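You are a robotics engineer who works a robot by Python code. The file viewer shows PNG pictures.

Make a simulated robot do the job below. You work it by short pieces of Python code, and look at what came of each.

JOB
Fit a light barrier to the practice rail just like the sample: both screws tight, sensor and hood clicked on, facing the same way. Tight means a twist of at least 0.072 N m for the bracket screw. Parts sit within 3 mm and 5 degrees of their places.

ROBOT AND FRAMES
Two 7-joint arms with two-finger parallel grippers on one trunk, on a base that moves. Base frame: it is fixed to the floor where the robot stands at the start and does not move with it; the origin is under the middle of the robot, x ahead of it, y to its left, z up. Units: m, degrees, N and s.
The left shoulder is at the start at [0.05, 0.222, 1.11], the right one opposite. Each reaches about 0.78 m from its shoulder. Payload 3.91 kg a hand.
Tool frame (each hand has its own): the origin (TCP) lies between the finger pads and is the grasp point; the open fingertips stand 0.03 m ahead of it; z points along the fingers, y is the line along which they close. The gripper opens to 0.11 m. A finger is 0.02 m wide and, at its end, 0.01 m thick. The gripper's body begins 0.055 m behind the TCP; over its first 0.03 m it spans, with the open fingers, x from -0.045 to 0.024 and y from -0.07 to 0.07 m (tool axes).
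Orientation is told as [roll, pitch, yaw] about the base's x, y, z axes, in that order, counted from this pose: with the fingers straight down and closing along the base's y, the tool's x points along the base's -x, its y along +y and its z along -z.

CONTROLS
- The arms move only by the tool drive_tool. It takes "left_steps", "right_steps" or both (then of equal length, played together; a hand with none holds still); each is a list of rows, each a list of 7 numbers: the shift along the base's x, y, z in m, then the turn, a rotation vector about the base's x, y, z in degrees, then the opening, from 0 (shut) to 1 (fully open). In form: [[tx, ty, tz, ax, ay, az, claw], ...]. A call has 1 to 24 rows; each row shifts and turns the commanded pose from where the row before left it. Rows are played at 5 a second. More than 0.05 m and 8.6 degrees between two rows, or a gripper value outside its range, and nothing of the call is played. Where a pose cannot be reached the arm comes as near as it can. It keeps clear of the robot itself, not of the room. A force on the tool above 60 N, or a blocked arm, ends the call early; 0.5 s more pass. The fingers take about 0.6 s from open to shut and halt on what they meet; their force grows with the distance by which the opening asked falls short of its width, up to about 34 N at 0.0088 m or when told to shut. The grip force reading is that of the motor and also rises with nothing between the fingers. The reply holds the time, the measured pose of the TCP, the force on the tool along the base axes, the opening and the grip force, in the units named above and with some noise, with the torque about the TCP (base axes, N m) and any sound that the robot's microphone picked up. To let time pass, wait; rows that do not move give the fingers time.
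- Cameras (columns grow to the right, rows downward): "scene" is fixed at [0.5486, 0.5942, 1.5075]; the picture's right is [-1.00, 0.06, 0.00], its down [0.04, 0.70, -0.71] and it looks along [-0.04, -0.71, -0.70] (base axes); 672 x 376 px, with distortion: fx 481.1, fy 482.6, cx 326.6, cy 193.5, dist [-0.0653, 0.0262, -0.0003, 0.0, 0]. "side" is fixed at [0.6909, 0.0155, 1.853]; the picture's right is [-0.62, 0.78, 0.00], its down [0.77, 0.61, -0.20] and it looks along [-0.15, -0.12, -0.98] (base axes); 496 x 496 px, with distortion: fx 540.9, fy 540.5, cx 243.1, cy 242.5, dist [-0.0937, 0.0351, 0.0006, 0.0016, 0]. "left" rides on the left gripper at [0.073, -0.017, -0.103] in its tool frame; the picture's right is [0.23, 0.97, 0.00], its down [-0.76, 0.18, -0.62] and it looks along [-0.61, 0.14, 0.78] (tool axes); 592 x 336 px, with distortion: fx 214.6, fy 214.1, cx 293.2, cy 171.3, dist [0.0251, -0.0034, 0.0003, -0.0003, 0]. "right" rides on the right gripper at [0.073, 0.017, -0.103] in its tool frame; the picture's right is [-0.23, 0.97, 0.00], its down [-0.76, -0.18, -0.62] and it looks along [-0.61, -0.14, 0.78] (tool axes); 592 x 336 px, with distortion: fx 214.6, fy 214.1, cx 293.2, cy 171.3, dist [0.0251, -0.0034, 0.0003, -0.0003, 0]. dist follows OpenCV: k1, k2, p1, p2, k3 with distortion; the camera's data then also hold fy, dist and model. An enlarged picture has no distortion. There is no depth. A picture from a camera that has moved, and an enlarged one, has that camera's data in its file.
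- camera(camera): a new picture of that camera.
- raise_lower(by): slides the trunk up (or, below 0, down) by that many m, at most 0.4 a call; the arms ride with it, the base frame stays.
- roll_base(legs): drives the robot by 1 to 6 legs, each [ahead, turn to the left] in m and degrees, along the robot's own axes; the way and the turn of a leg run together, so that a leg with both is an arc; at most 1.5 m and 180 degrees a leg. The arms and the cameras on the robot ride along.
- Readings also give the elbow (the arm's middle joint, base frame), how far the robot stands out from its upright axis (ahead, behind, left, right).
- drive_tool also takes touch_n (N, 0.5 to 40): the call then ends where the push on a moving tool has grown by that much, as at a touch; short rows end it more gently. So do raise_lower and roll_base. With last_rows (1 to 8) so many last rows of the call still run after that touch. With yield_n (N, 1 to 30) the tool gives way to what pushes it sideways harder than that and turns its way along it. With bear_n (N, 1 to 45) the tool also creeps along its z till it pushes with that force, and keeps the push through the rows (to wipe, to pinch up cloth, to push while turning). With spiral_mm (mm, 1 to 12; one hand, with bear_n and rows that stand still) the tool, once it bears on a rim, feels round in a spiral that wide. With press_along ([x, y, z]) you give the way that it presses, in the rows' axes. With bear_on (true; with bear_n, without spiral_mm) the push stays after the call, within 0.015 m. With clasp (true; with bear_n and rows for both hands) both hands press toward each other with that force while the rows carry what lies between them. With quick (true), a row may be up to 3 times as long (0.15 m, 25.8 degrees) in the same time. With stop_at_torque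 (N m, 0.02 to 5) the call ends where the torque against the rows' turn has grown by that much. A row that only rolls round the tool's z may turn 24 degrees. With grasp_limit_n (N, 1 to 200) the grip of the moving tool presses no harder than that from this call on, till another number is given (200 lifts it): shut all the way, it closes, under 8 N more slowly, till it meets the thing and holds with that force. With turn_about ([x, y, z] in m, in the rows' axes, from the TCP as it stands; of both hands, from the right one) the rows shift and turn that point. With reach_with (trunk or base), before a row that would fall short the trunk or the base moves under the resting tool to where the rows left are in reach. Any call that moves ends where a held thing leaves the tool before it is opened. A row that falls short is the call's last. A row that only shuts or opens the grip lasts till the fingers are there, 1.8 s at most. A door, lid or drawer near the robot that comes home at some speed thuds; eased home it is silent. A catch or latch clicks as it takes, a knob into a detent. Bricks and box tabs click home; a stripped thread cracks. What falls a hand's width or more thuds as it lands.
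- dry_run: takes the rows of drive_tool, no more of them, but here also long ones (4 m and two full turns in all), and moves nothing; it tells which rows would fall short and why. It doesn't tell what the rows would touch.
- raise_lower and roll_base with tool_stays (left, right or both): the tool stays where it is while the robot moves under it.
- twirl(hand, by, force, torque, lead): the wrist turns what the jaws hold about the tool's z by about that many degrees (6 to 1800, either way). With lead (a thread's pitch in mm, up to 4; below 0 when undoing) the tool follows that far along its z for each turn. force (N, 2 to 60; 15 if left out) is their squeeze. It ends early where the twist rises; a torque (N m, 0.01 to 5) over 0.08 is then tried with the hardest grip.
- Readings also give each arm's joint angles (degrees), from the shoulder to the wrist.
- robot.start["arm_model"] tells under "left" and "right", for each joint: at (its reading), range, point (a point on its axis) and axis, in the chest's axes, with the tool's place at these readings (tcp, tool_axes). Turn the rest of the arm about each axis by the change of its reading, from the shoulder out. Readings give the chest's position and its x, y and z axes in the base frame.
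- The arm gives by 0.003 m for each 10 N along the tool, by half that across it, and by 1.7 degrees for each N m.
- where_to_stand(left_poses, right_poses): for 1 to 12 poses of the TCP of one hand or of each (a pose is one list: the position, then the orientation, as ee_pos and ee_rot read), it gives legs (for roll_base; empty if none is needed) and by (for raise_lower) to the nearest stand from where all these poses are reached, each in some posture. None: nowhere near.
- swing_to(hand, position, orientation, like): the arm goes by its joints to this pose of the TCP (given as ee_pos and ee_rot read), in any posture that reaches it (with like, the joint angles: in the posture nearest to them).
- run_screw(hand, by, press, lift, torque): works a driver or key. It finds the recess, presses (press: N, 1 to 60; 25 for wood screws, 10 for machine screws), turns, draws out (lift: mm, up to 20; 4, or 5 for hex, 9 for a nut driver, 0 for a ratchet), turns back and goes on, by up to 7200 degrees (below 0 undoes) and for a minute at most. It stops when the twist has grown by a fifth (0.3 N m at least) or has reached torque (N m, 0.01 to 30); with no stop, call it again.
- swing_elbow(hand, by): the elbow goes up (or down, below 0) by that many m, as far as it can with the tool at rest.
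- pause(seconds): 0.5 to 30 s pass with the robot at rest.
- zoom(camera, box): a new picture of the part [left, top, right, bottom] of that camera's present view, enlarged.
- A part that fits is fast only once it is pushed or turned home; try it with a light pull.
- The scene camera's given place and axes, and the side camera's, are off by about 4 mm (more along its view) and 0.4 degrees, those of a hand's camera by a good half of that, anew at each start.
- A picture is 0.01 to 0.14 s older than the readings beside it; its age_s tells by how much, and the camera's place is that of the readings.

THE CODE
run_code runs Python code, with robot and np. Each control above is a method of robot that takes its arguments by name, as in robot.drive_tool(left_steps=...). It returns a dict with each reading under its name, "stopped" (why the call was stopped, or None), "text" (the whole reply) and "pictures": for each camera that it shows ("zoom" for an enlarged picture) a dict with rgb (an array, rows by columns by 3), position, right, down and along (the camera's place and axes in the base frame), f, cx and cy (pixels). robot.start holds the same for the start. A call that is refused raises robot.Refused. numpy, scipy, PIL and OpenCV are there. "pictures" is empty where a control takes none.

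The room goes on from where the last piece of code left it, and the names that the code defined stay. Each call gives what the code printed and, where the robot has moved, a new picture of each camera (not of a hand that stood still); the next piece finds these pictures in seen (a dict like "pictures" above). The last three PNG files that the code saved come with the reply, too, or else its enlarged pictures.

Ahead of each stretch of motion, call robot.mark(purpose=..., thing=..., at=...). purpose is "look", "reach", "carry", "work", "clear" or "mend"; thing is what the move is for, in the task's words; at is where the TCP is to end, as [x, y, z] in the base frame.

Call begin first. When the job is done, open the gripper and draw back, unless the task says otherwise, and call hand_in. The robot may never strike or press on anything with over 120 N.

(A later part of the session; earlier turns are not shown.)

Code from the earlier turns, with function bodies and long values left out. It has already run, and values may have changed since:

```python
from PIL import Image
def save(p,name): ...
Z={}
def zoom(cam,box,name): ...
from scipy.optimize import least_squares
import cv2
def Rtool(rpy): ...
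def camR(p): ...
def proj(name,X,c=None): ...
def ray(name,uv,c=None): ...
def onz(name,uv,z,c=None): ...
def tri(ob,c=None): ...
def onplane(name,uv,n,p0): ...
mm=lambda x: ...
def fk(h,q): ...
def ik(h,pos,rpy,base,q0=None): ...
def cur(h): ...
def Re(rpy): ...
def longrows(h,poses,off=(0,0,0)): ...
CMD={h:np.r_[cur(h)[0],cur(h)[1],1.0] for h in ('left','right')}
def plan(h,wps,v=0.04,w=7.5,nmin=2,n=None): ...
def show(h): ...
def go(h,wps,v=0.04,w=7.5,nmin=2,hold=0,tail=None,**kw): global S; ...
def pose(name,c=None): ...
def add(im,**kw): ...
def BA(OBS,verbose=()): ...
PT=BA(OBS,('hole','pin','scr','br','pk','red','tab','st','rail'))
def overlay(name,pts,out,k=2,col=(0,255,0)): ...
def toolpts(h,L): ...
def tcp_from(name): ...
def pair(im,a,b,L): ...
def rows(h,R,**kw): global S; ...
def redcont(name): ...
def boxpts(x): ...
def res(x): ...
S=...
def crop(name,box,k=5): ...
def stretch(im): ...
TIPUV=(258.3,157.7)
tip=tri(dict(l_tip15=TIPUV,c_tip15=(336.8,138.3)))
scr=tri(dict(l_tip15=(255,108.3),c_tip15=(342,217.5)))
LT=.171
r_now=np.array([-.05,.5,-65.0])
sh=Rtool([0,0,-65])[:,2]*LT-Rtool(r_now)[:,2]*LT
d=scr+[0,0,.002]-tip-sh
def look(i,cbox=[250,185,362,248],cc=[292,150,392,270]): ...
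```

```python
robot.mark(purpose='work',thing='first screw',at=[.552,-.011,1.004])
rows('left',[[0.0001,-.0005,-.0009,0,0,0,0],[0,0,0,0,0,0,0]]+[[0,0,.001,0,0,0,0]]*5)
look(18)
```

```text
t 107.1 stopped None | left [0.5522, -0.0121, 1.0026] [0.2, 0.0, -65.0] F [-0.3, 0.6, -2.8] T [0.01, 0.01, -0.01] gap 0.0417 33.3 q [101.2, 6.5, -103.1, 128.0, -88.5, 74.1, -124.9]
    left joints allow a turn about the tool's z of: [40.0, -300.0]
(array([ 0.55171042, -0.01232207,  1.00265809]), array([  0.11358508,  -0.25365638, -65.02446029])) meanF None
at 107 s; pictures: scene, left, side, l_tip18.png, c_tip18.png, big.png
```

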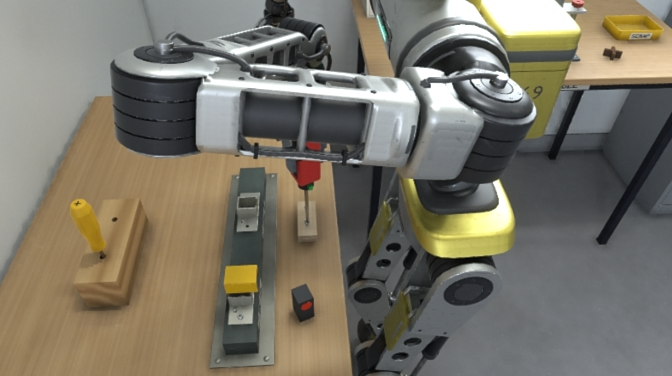

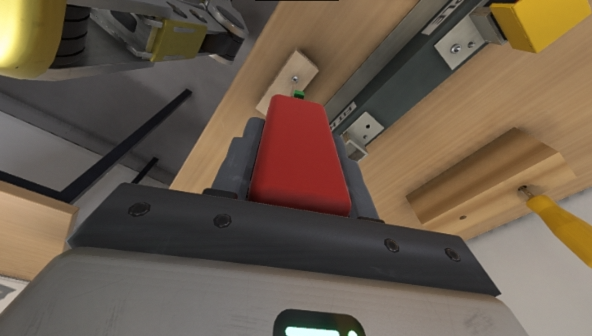

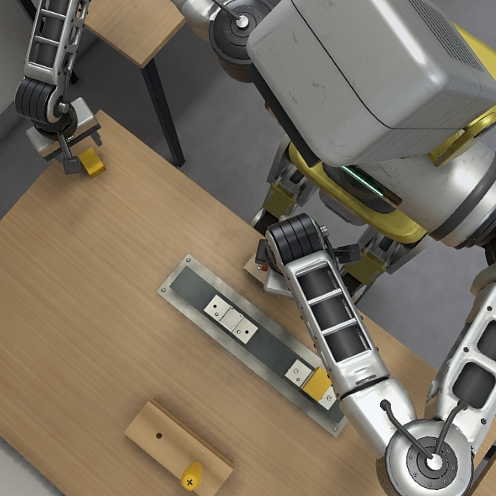

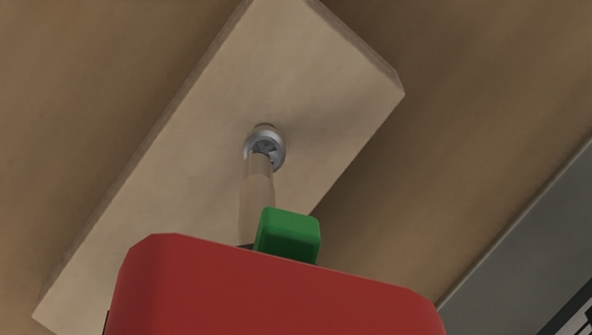

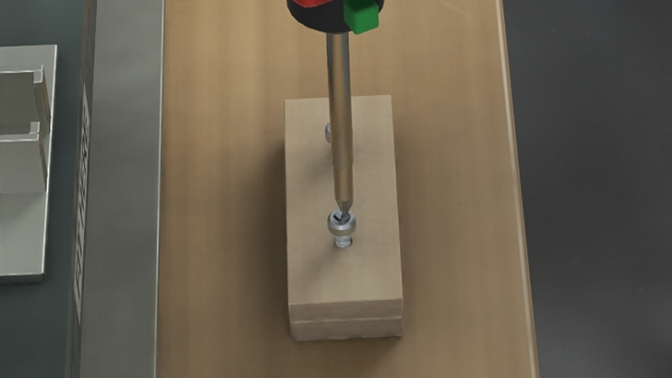

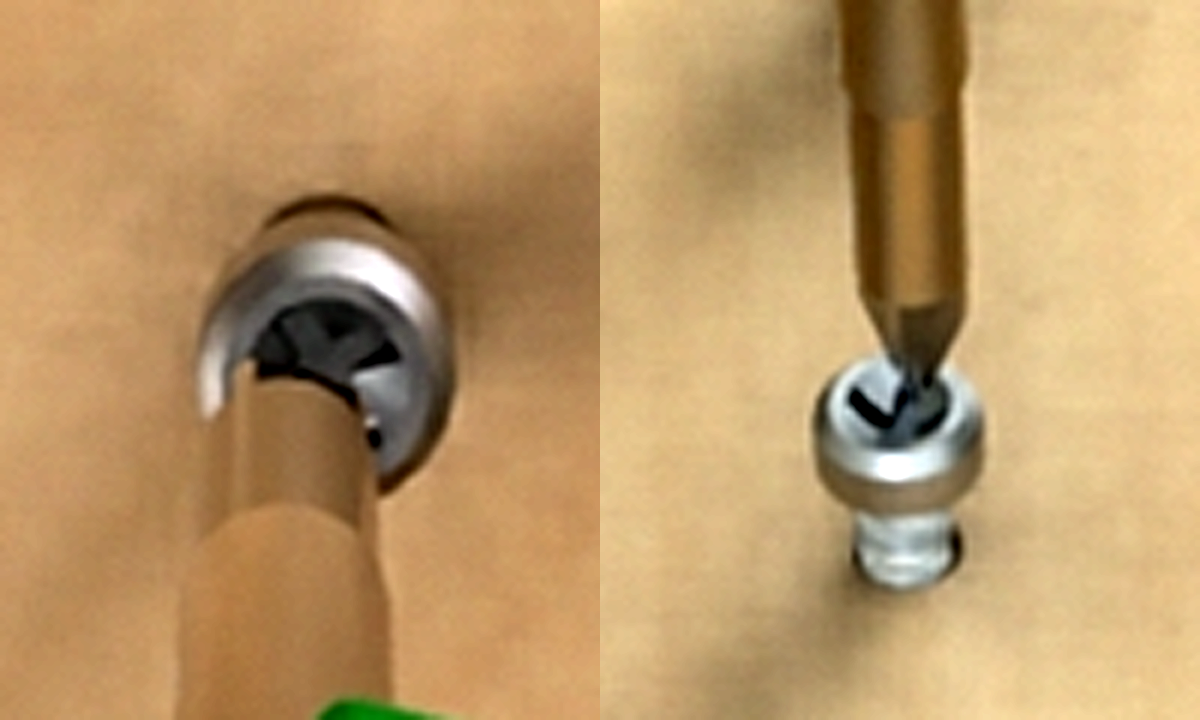

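```python
CMD['left'][:6]=[.552,-.0122,1.0026,.15,-.05,-65]
CMD['right'][:3]=[.5962,-.4505,.9155]
RL,QL=plan('left',[[.556,-.01,1.04,0,0,-60,0],[.66,.05,1.095,0,0,-32,0],[.81,.13,1.10,0,0,1,0]],v=.04,w=8)
RR,QR=plan('right',[[.585,-.30,.95,0,0,-42,.45],[.562,-.09,.94,0,0,48,.25],[.5537,-.014,.885,0,0,75,.22]],v=.04,w=8.4)
print(len(RL),len(RR))
RL=RL+[[0,0,0,0,0,0,0]]*(len(RR)-len(RL))
r=robot.dry_run(left_steps=RL,right_steps=RR); print(r['text'])
if r['text'].startswith('every row'):
    robot.mark(purpose='reach',thing='first screw',at=[.5537,-.014,.856])
    S=robot.drive_tool(left_steps=RL,right_steps=RR); CMD['left']=QL[-1].copy(); CMD['right']=QR[-1].copy(); show('left'); show('right')
    p=zoom('right',[235,80,355,148],'r_s19'); print(tcp_from('r_s19'))
    p=zoom('scene',[250,185,362,248],'c_s19')
    print({n:np.round(proj('r_s19',PT[n]),1).tolist() for n in ['scrL','scrR']})
```

```text
10 23
right hand would fall short: row 12, 13 (row 12: joint 4 at its end (1 is at the shoulder); short by 0.019 m and 8.0 degrees; no clear posture reaches the last pose from here; it does with the base -0.1 m ahead and 0.0 to the left; it does with the tool turned by [8.0, 29.0, 0.0] degrees about the base axes; with reach_with the robot looks for a place from which the rows are in reach)
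at 107 s; pictures: scene, side
```

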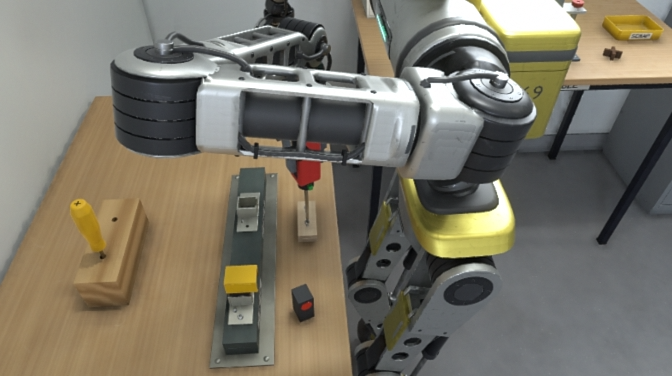

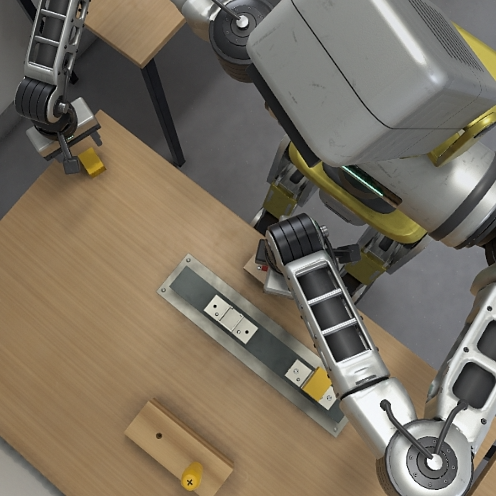

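```python
RL,QL=plan('left',[[.556,-.01,1.04,0,0,-60,0],[.66,.05,1.095,0,0,-32,0],[.81,.13,1.10,0,0,1,0]],v=.04,w=8)
RR,QR=plan('right',[[.61,-.28,.925,0,0,-35,.45],[.595,-.12,.92,0,0,32,.25],[.5537,-.014,.885,0,0,75,.22]],v=.04,w=8.4)
print(len(RL),len(RR))
RL=RL+[[0,0,0,0,0,0,0]]*(len(RR)-len(RL))
r=robot.dry_run(left_steps=RL,right_steps=RR); print(r['text'])
if r['text'].startswith('every row'):
    robot.mark(purpose='reach',thing='first screw',at=[.5537,-.014,.856])
    S=robot.drive_tool(left_steps=RL,right_steps=RR); CMD['left']=QL[-1].copy(); CMD['right']=QR[-1].copy(); show('left'); show('right')
    p=zoom('right',[235,80,355,148],'r_s19'); print(tcp_from('r_s19'))
    p=zoom('scene',[250,185,362,248],'c_s19')
    print({n:np.round(proj('r_s19',PT[n]),1).tolist() for n in ['scrL','scrR']})
```

```text
10 23
every row is in reach
t 112.1 stopped None | left [0.8067, 0.1321, 1.1031] [-0.3, -0.1, 0.9] F [-0.3, 0.1, -3.6] T [-0.04, 0.04, -0.01] gap 0.0417 34.2 q [108.5, 31.2, -102.4, 89.5, -74.1, 87.4, -123.1]
    left joints allow a turn about the tool's z of: [50.0, -310.0]
    right joints allow a turn about the tool's z of: [340.0, -40.0]
t 112.1 stopped None | right [0.5537, -0.013, 0.8857] [-0.2, 0.4, 74.8] F [0.3, -0.3, 0.6] T [-0.02, 0.01, -0.01] gap 0.0256 0.1 q [74.8, 13.7, -110.4, 124.7, -116.1, 80.0, -138.7]
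    left joints allow a turn about the tool's z of: [50.0, -310.0]
    right joints allow a turn about the tool's z of: [340.0, -40.0]
(array([ 0.55288617, -0.01396511,  0.88382462]), array([-0.06524448,  0.23204542, 74.76729768]))
{'scrL': [282.9, 211.8], 'scrR': [148.5, -20.1]}
at 112 s; pictures: scene, right, left, side, r_s19.png, c_s19.png
```

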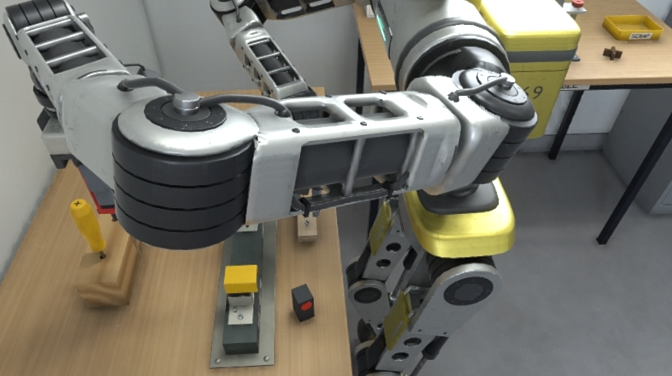

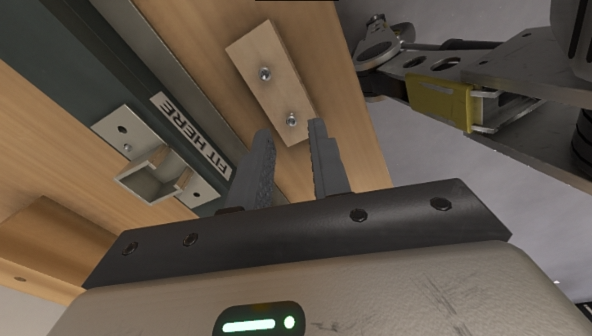

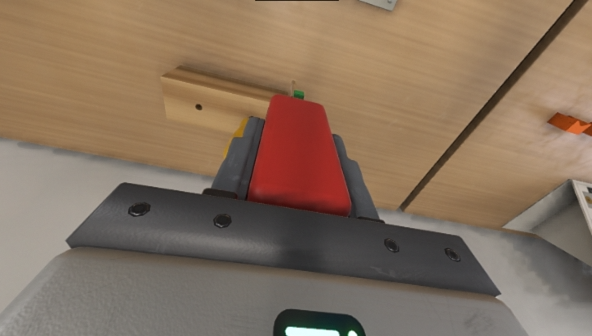

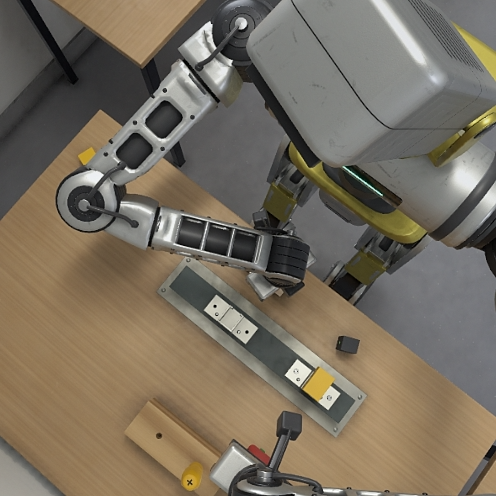

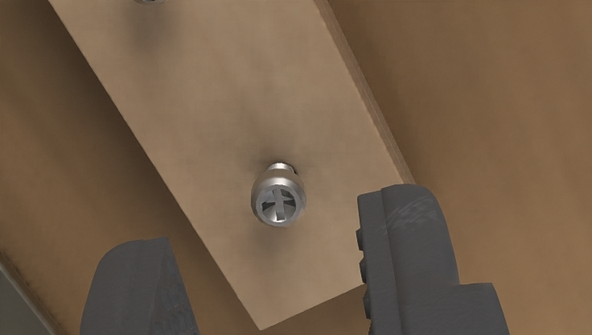

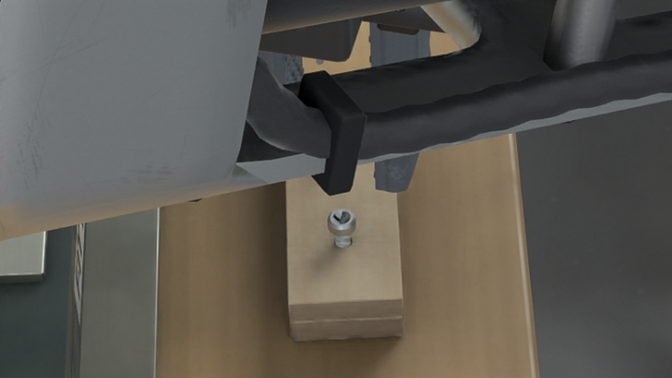

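```python
def intool(name,uv,zt):
    t,r_=tcp_from(name); R=Rtool(r_); return R.T@(onplane(name,uv,R[:,2],t+R[:,2]*zt)-t)
for uv in [(152,101),(177.5,161),(381,53)]: print('pad corner',mm(intool('r_f2',uv,.03)))
for uv in [(166,236),(357,196)]: print('pad corner',mm(intool('r_s19',uv,.03)))
print('screw in tool',mm(intool('r_s19',(279,205.5),.885-.8315)))
print('screw tri',mm(tri(dict(r_s19=(279,205.5),c_s19=(341.5,216)))))
p=zoom('right',[215,10,355,160],'r_b19')
print({n:np.round(proj('r_b19',PT[n]),1).tolist() for n in PT if n.startswith(('blk','scr'))})
t,r_=tcp_from('r_s19'); g=.0256/2
FP=[t+Rtool(r_)@np.array([sx*.01,sy*g,z]) for sx in(-1,1) for sy in (-1,1) for z in (.03,)]
overlay('c_s19',FP,'o1.png')
print(S['left_elbow'])
```

```text
pad corner [ 10.2 -31.3  30. ]
pad corner [ -9.3 -31.1  30. ]
pad corner [10.  28.7 30. ]
pad corner [ 10.2 -14.9  30. ]
pad corner [10.1 12.3 30. ]
screw in tool [ 0.2 -1.2 53.5]
screw tri [553.9 -15.  831.1]
{'scrR': [250.8, 145.4], 'scrL': [312.3, 251.4], 'blk_nR': [259.9, 23.3], 'blk_fR': [163.0, 90.0], 'blk_nL': [382.8, 270.5], 'blk_fL': [302.5, 307.2]}
[0.6311, 0.3597, 1.3009]
at 112 s; pictures: r_b19.png, o1.png
```

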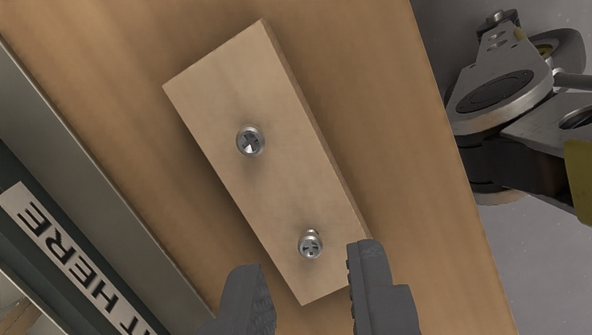

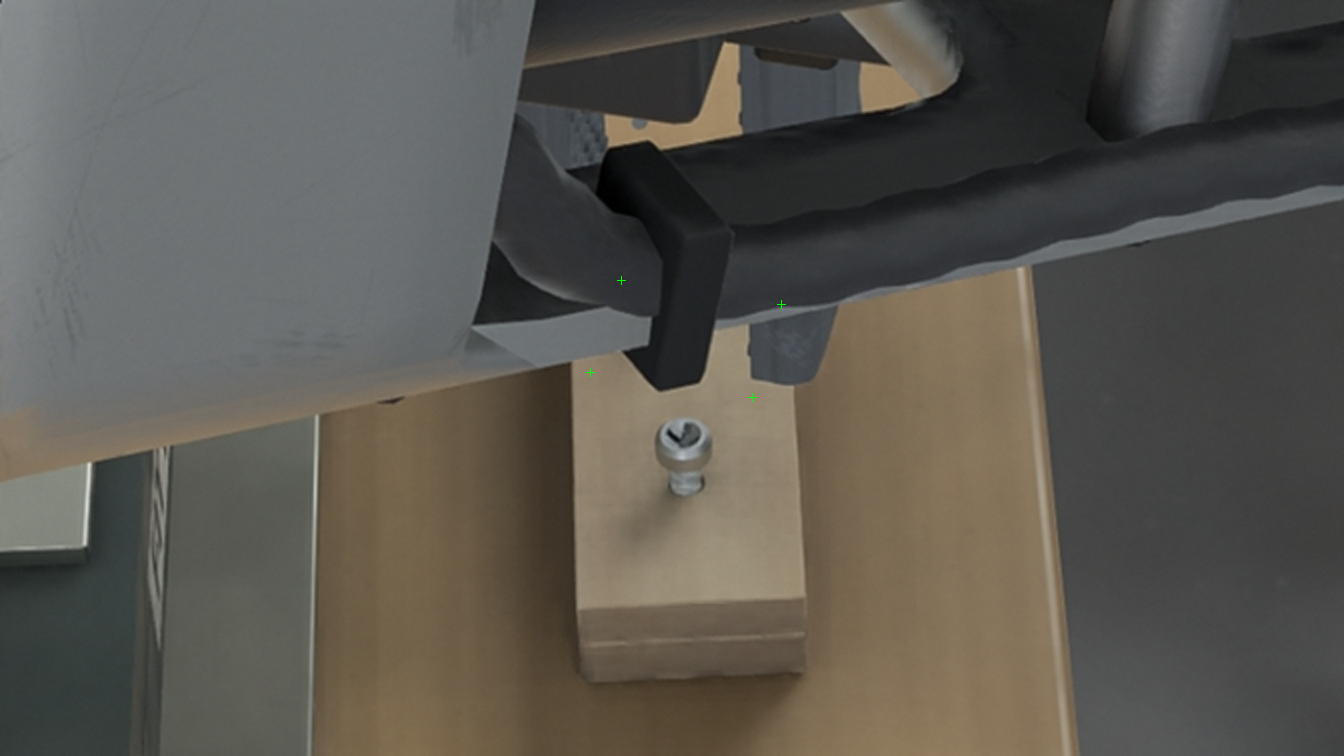

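```python
def locate(name,obs,also=(),rot=False):
    X=np.array([PT[n] if isinstance(n,str) else n for n,_ in obs]); U=np.array([u for _,u in obs],float)
    s=least_squares(lambda d:np.r_[(proj(name,X-d/1000)-U).ravel(),d*.3],np.zeros(3)); d=s.x/1000
    for n in (name,*also): Z[n]['position']=Z[n]['position']+d
    print('camera shift',np.round(s.x,1),'res',np.round(s.fun[:-3],1),'tcp',mm(tcp_from(name)[0]))
locate('r_b19',[('blk_nR',(261.5,18)),('blk_fR',(162,86)),('blk_fL',(302,306)),('scrR',(250.5,141.5))],also=['r_s19'])
t,r_=tcp_from('r_s19'); R=Rtool(r_)
for zt in (.027,.028,.029,.03):
    x=intool('r_f2',(177.5,161),zt)[0]
    print(zt,mm(x),proj('c_s19',t+R@np.array([x,.0123,zt])))
sc=tri(dict(r_s19=(279,205.5),c_s19=(341.5,216))); print(mm(sc),mm(R.T@(sc-t)))
print('seam',mm(onplane('c_s19',(345,320),[0,1,0],PT['blk_nL'])),mm(onplane('c_s19',(345,302),[0,1,0],PT['blk_nL'])))
```

```text
camera shift [ 0.8  1.  -0.9] res [-1.3  0.   0.2 -0.1  1.  -0.2  0.5  0.3] tcp [553.7 -13.  882.9]
0.027 -7.5 [373.43365829 190.14545952]
0.028 -8.1 [373.06252372 193.79709421]
0.029 -8.7 [372.69162256 197.44643239]
0.03 -9.3 [372.32095458 201.09347621]
[554.1 -14.6 831.6] [ 1.3 -0.8 51.3]
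seam [554.4  10.8 811. ] [554.1  10.8 819.6]
at 112 s; pictures: none, as the robot has not moved
```

```python
go('right',[[.5538,-.0142,.8545,0.1,-.25,75.1,.18]],v=.015,tail=[[0,0,0,0,0,0,.18],[0,0,0,0,0,0,0.0],[0,0,0,0,0,0,0.0]])
p=zoom('right',[235,95,355,163],'r_s20'); print(tcp_from('r_s20'))
p=zoom('scene',[250,185,362,248],'c_s20')
Image.fromarray(np.hstack([stretch(crop('r_s20',[200,100,380,300],4)),stretch(crop('c_s20',[252,110,432,310],4))])).save('big.png')
```

```text
t 113.9 stopped None | right [0.5527, -0.0134, 0.8549] [0.0, -0.1, 74.8] F [-0.9, -0.1, 0.1] T [0.0, -0.03, -0.04] gap 0.0078 33.6 q [71.7, 13.6, -113.8, 121.4, -120.8, 76.8, -139.4]
    right joints allow a turn about the tool's z of: [350.0, -60.0]
(array([ 0.55280599, -0.01320084,  0.85345458]), array([ 0.01817586, -0.28155311, 74.66207105]))
at 114 s; pictures: scene, right, side, r_s20.png, c_s20.png, big.png
```

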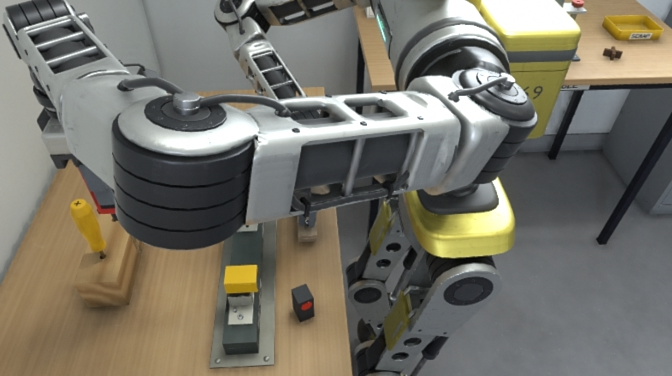

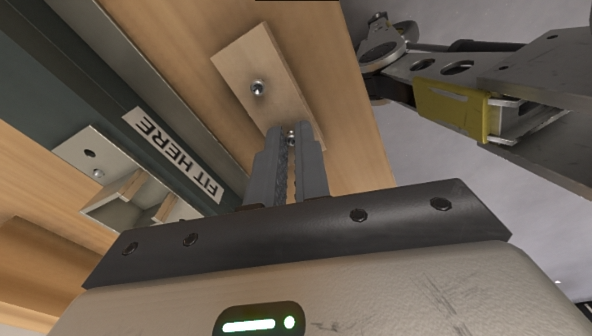

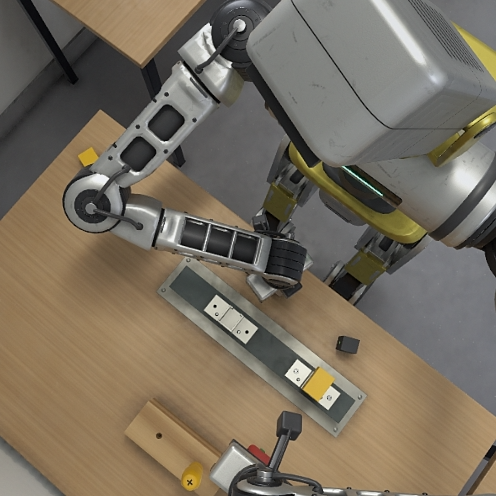

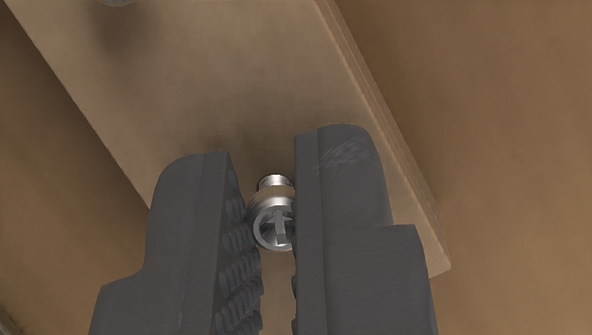

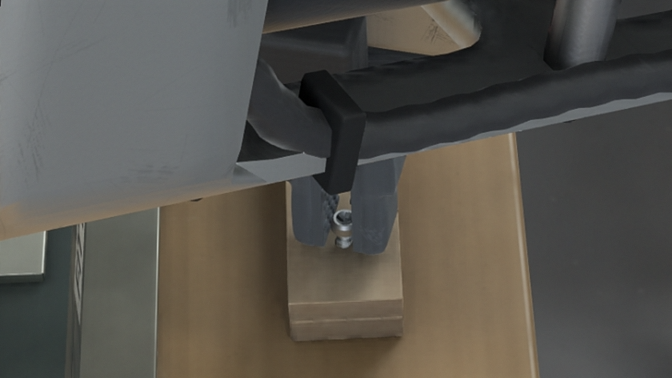

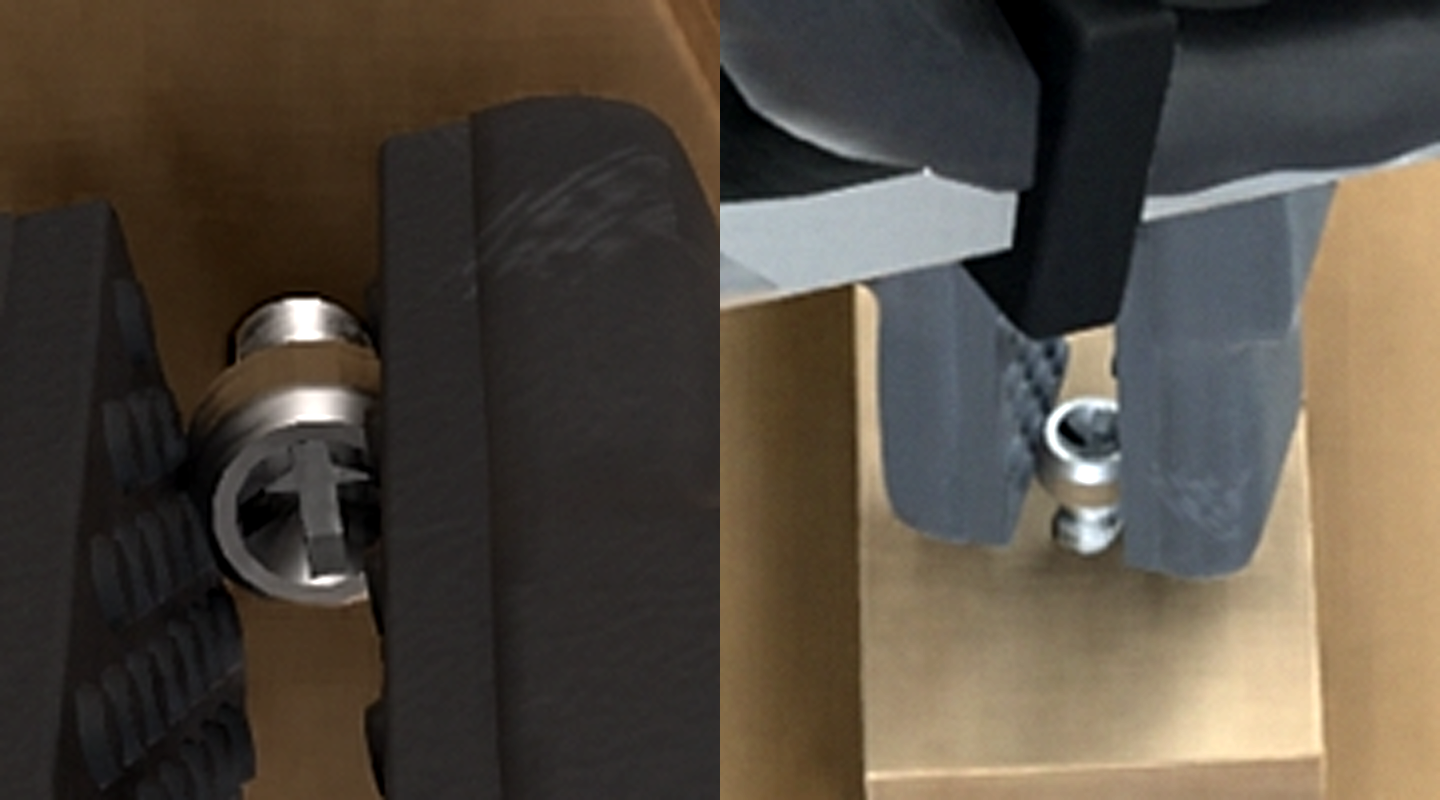

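```python
robot.mark(purpose='carry',thing='first screw',at=[.6634,.004,.883])
c=CMD['right'].copy(); c[2]+=.013
go('right',[c],v=.006)
p=zoom('right',[235,95,355,163],'r_s21'); print(tcp_from('r_s21'))
p=zoom('right',[195,10,355,160],'r_b21')
p=zoom('scene',[250,185,362,248],'c_s21')
Image.fromarray(np.hstack([stretch(crop('r_s21',[200,100,380,300],4)),stretch(crop('c_s21',[252,110,432,310],4))])).save('big.png')
print({n:np.round(proj('r_b21',PT[n]),1).tolist() for n in PT if n.startswith(('blk','scr'))})
```

```text
t 115.2 stopped None | right [0.5531, -0.013, 0.8685] [0.0, -0.1, 74.8] F [-0.2, 0.1, 0.0] T [-0.01, 0.0, 0.01] gap 0.0078 34.4 q [73.2, 13.8, -112.4, 123.1, -118.8, 78.0, -139.0]
    right joints allow a turn about the tool's z of: [340.0, -50.0]
(array([ 0.55259892, -0.01444284,  0.86882561]), array([ 0.04171472, -0.18633754, 74.68032823]))
{'scrR': [266.4, 161.2], 'scrL': [333.6, 272.5], 'blk_nR': [275.5, 28.6], 'blk_fR': [170.6, 101.0], 'blk_nL': [408.8, 290.3], 'blk_fL': [323.4, 328.3]}
at 115 s; pictures: scene, right, side, r_b21.png, c_s21.png, big.png
```

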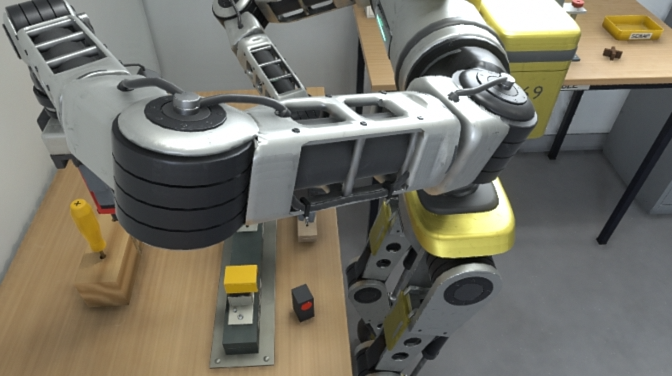

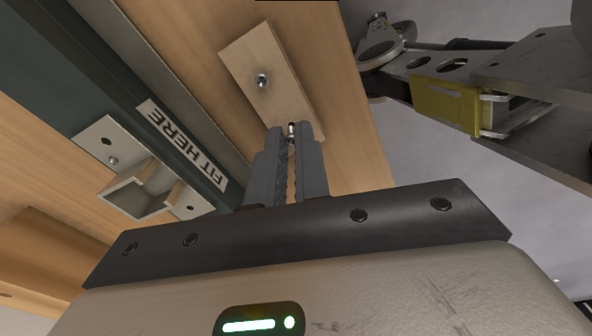

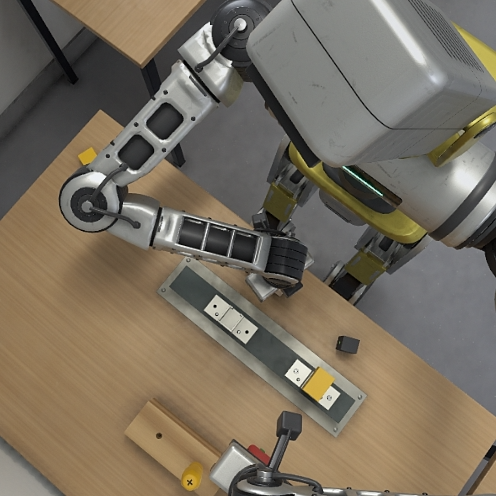

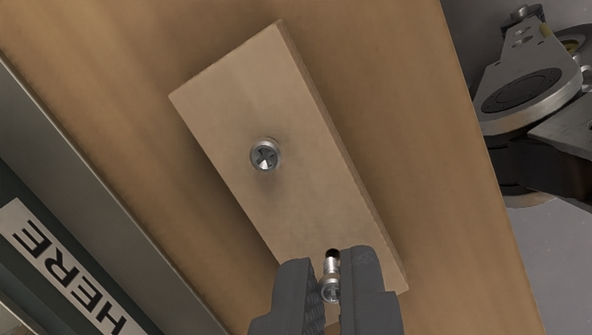

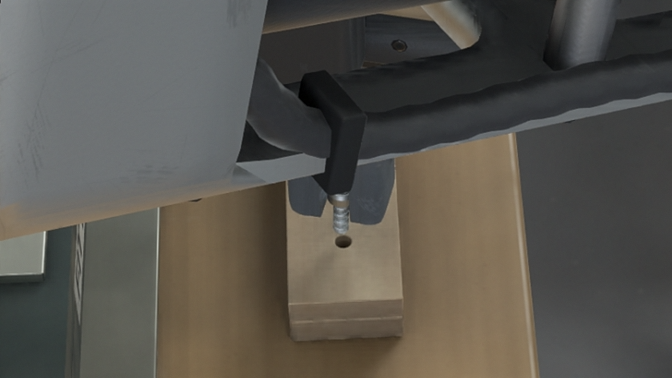

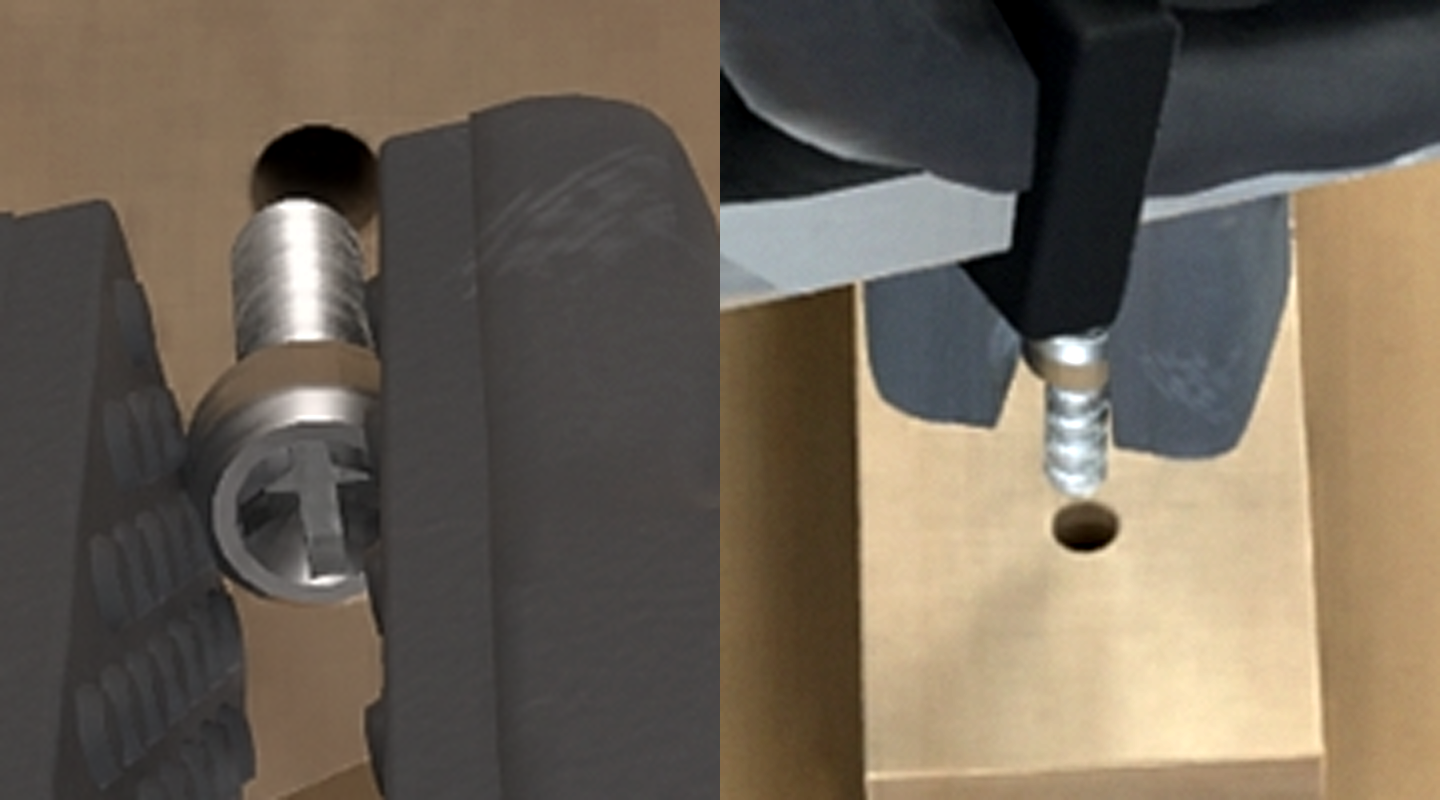

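```python
locate('r_b21',[('blk_nR',(274.5,22.5)),('blk_fR',(167.5,96)),('blk_nL',(408.5,289)),('scrR',(264.5,157))],also=['r_s21'])
t,r_=tcp_from('r_s21'); R=Rtool(r_)
end=tri(dict(r_s21=(274,162),c_s21=(341,230))); bh=tri(dict(r_s21=(278.7,146),c_s21=(343.3,241.7)))
print('end',mm(end),mm(R.T@(end-t)),'block hole',mm(bh))
for zt in (.021,.022,.023): print('head',mm(intool('r_s21',(277,228.5),zt)))
hb=tri(dict(r_s21=(275.5,212),c_s21=(340.5,198))); print('head bottom',mm(hb),mm(R.T@(hb-t)))
SEND=R.T@(end-t)
d=np.array([.6634,.0039,.850])-end; print(mm(d))
c=CMD['right'].copy(); e=c.copy(); e[:3]+=d
go('right',[[c[0]+.015,c[1]+.004,.895,*c[3:]],[e[0]-.03,e[1]-.001,.91,*c[3:]],e],v=.025)
p=zoom('right',[235,95,355,163],'r_s22'); print(tcp_from('r_s22'))
p=zoom('right',[175,10,375,160],'r_b22')
p=zoom('scene',[190,190,302,253],'c_s22')
print({n:np.round(proj('r_b22',PT[n]),1).tolist() for n in PT if n.startswith(('hole','pin'))})
```

```text
camera shift [ 0.5  1.3 -1.2] res [-0.7 -0.1  0.2  0.3  0.5 -0.5  0.3  0.2] tcp [553.1 -13.1 867.6]
end [554.5 -14.2 825.5] [ 0.8 -1.6 42.2] block hole [553.9 -13.9 820.2]
head [ 1.5 -0.9 21. ]
head [ 0.9 -1.  22. ]
head [ 0.3 -1.2 23. ]
head bottom [554.1 -14.  840.6] [ 0.7 -1.3 27. ]
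[108.9  18.1  24.5]
t 116.9 stopped None | right [0.6626, 0.0051, 0.8919] [0.0, -0.1, 74.8] F [0.5, 0.1, 0.8] T [0.0, -0.04, -0.03] gap 0.0078 34.3 q [78.7, 13.9, -105.3, 105.3, -105.8, 75.7, -159.8]
    right joints allow a turn about the tool's z of: [360.0, -10.0]
(array([0.66229009, 0.00632428, 0.89116051]), array([ 0.10040175, -0.30506382, 74.73486895]))
{'holeR': [188.2, 8.1], 'holeL': [329.4, 247.5], 'pinR': [182.1, 79.5], 'pinL': [285.2, 240.9]}
at 117 s; pictures: scene, right, side, r_s22.png, r_b22.png, c_s22.png
```

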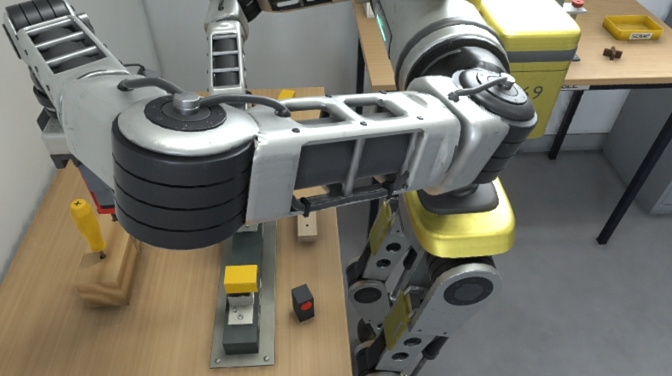

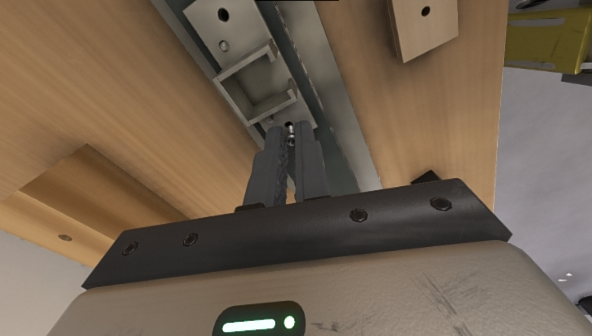

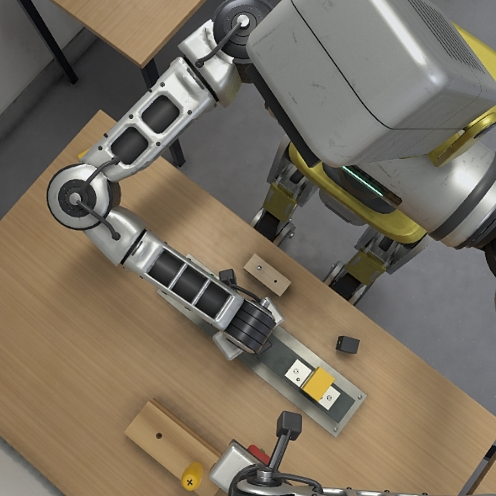

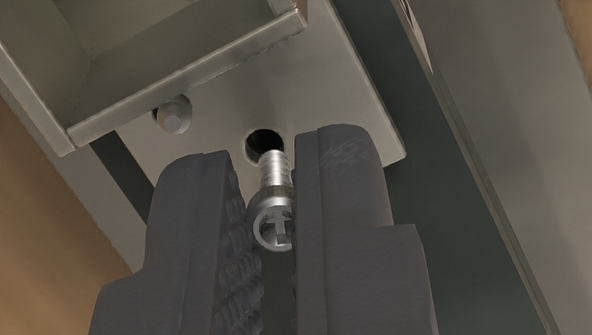

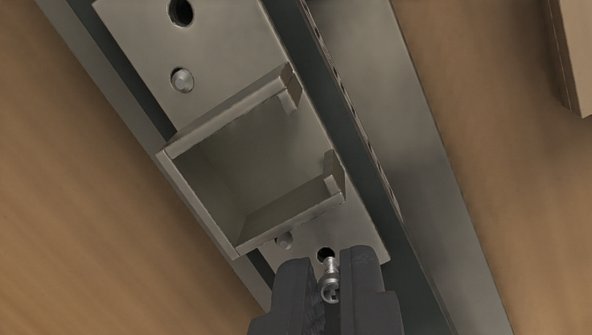

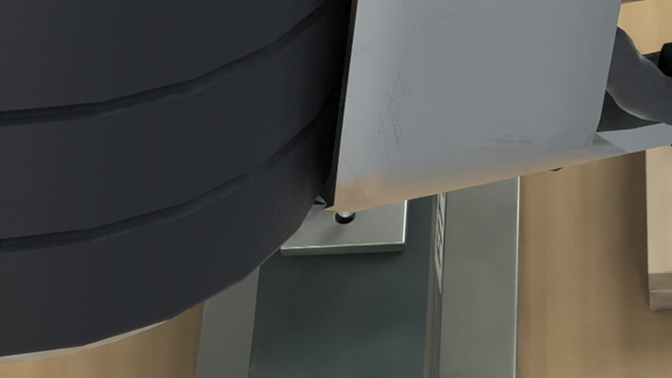

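```python
ZP=.845
PT['BhL']=onz('s_br10',(347.5,329),ZP); PT['BhR']=onz('s_br10',(160,177.5),ZP); print(mm(PT['BhL']),mm(PT['BhR']))
def conv(a,uv,b): 
    A,B=Z[a],Z[b]; return ((uv[0]-A['cx'])/A['f']*B['f']+B['cx'],(uv[1]-A['cy'])/A['f']*B['f']+B['cy'])
locate('r_b22',[('pinR',(183.5,83)),('pinL',conv('r_s22',(173,123.5),'r_b22')),('BhL',conv('r_s22',(264.7,147.3),'r_b22')),('BhR',(180.7,12.5))],also=['r_s22'])
t,r_=tcp_from('r_s22'); R=Rtool(r_)
end=t+R@SEND; print('end',mm(end),'tri',mm(tri(dict(r_s22=(274,162),c_s22=(345.5,211.5)))),'hole',mm(onz('r_s22',(264.7,147.3),ZP)),mm(tri(dict(r_s22=(264.7,147.3),c_s22=(344.8,216)))),mm(PT['holeL']))
Image.fromarray(np.hstack([stretch(crop('r_s22',[215,100,315,200],7)),stretch(crop('c_s22',[295,165,395,265],7))])).save('big.png')
```

```text
[663.7   3.4 845. ] [663.5 -72.3 845. ]
camera shift [-0.7 -0.7 -0.3] res [-2.2  0.7  0.4 -0.5  0.9 -0.5  1.   0.1] tcp [661.6   5.7 890.9]
end [662.9   4.7 848.7] tri [663.    4.7 848.6] hole [664.    3.4 845. ] [663.9   3.4 845.1] [663.4   3.9 841.1]
at 117 s; pictures: big.png
```

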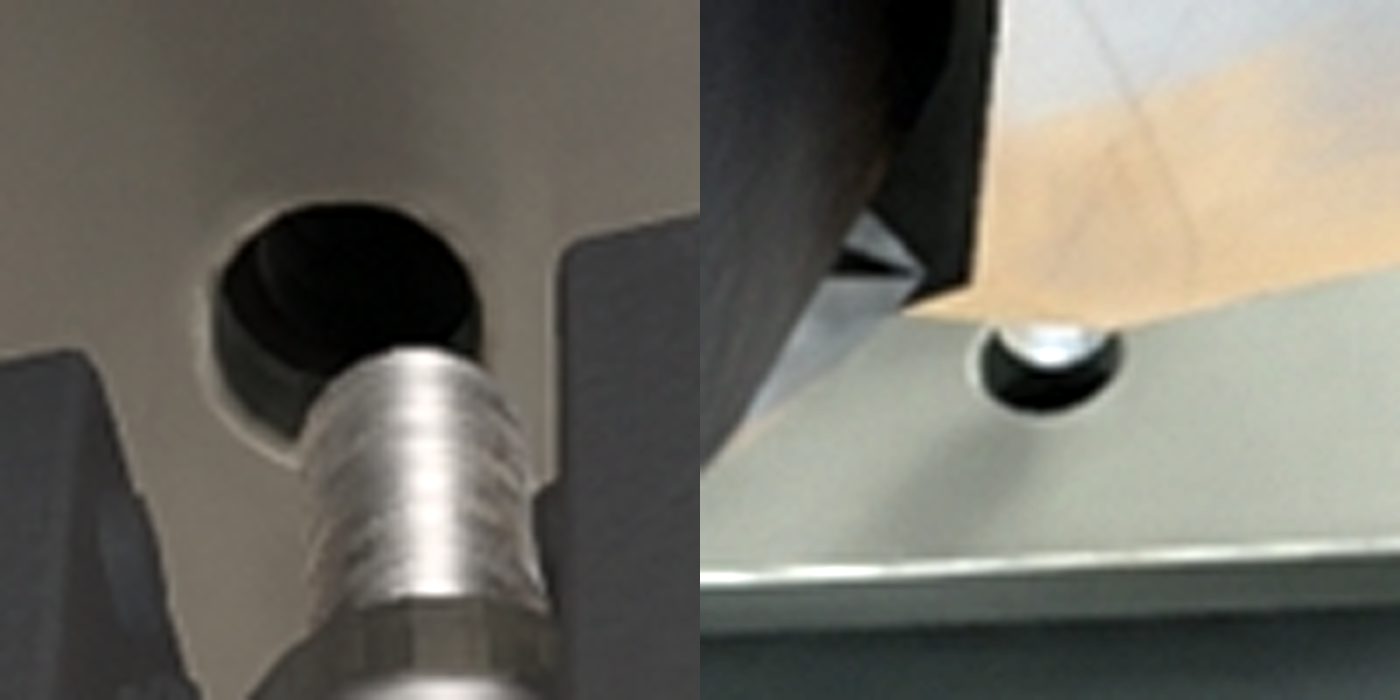

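```python
rows('right',[[.0007,-.0009,-.002,0,0,0,0]]+[[0,0,-.0015,0,0,0,0]]*2+[[0,0,-.001,0,0,0,0]]*8,touch_n=3)
def lookr(i,cbox=[190,190,302,253]):
    zoom('right',[235,95,355,163],f'r_s{i}'); print(tcp_from(f'r_s{i}'),S.get('right_mean force'))
    zoom('right',[175,10,375,160],f'r_b{i}')
    zoom('scene',cbox,f'c_s{i}')
lookr(23)
```

```text
t 119.4 stopped stopped in row 10 (right hand): the force on the tool changed by as much as was asked; the commanded pose now lies on the row's line, as far along as the tool got | right [0.6625, 0.0028, 0.8841] [0.0, -0.1, 74.8] F [-0.8, 0.0, 0.0] T [0.0, 0.01, -0.02] gap 0.0078 33.8 q [78.1, 14.1, -105.9, 104.8, -106.6, 75.0, -160.1]
    right joints allow a turn about the tool's z of: [360.0, -10.0]
    stopped in row 10 (right hand): the force on the tool changed by as much as was asked; the commanded pose now lies on the row's line, as far along as the tool got
(array([0.66225472, 0.00268379, 0.88359149]), array([-0.02678583, -0.29992067, 74.78097825])) None
at 119 s; pictures: scene, right, side, r_s23.png, r_b23.png, c_s23.png
```

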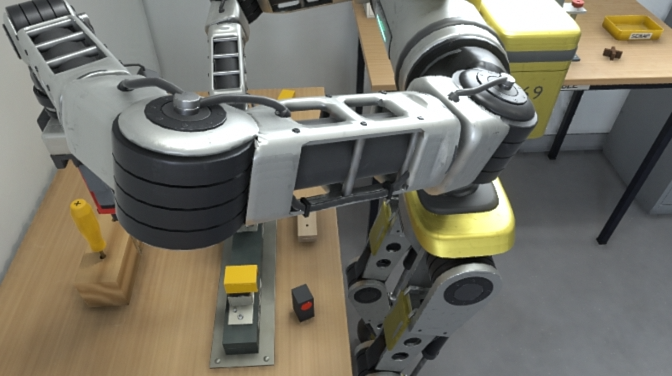

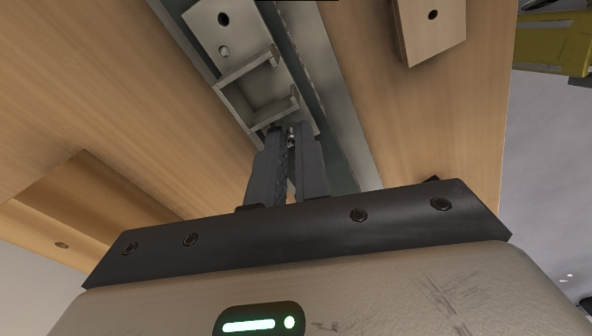

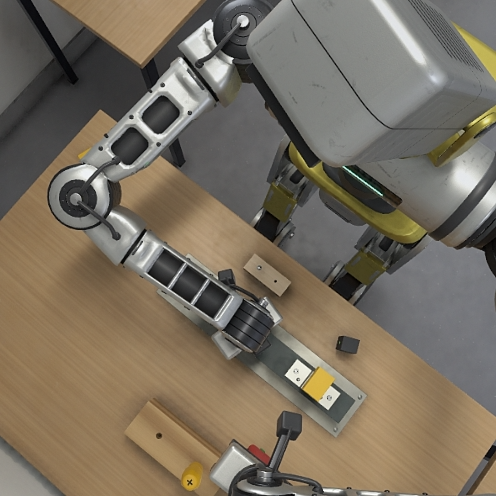

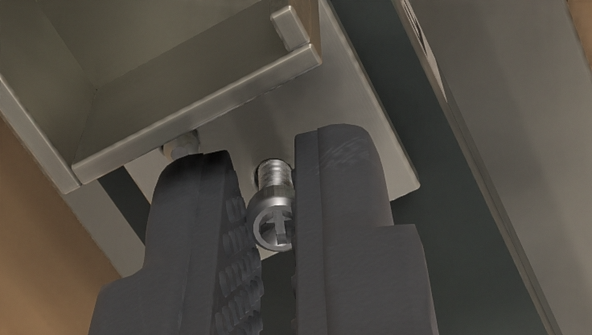

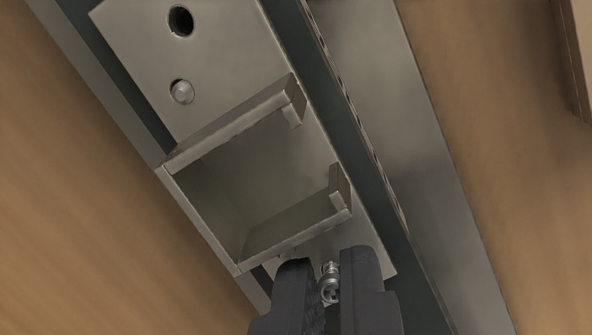

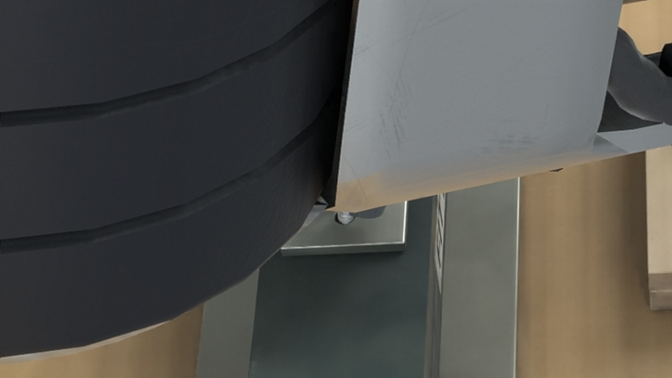

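```python
locate('r_b23',[('pinR',(184,94.5)),('BhL',conv('r_s23',(273,177),'r_b23')),('BhR',(181,22.5))],also=['r_s23'])
t,r_=tcp_from('r_s23'); R=Rtool(r_); print('end',mm(t+R@SEND),mm(R@SEND))
print(mm(tcp_from('r_hood10')[0]))
locate('r_hood10',[('hood_nL',(153,134)),('hood_fL',(265.5,108)),('hood_fR',(291,260)),('hood_nR',(195.5,277)),('tab_hoodn',(160,110)),('tab_hoodf',(262,86))])
Image.fromarray(np.hstack([stretch(crop('r_s23',[225,140,325,260],7)),stretch(crop('c_s23',[295,155,395,275],7))])).save('big.png')
```

```text
camera shift [-0.3  0.9  0.9] res [-2.2  0.7  1.  -0.8  1.3 -0.1] tcp [661.9   3.6 884.5]
end [663.3   2.6 842.3] [  1.4  -1.  -42.2]
[ 597.2 -451.4  914.7]
camera shift [-1.8 -1.4 -1.7] res [-0.6  1.  -1.6  0.3  1.  -1.5  0.3  0.6  0.6  0.3  0.6 -0.9] tcp [ 595.4 -452.8  913. ]
at 119 s; pictures: big.png
```

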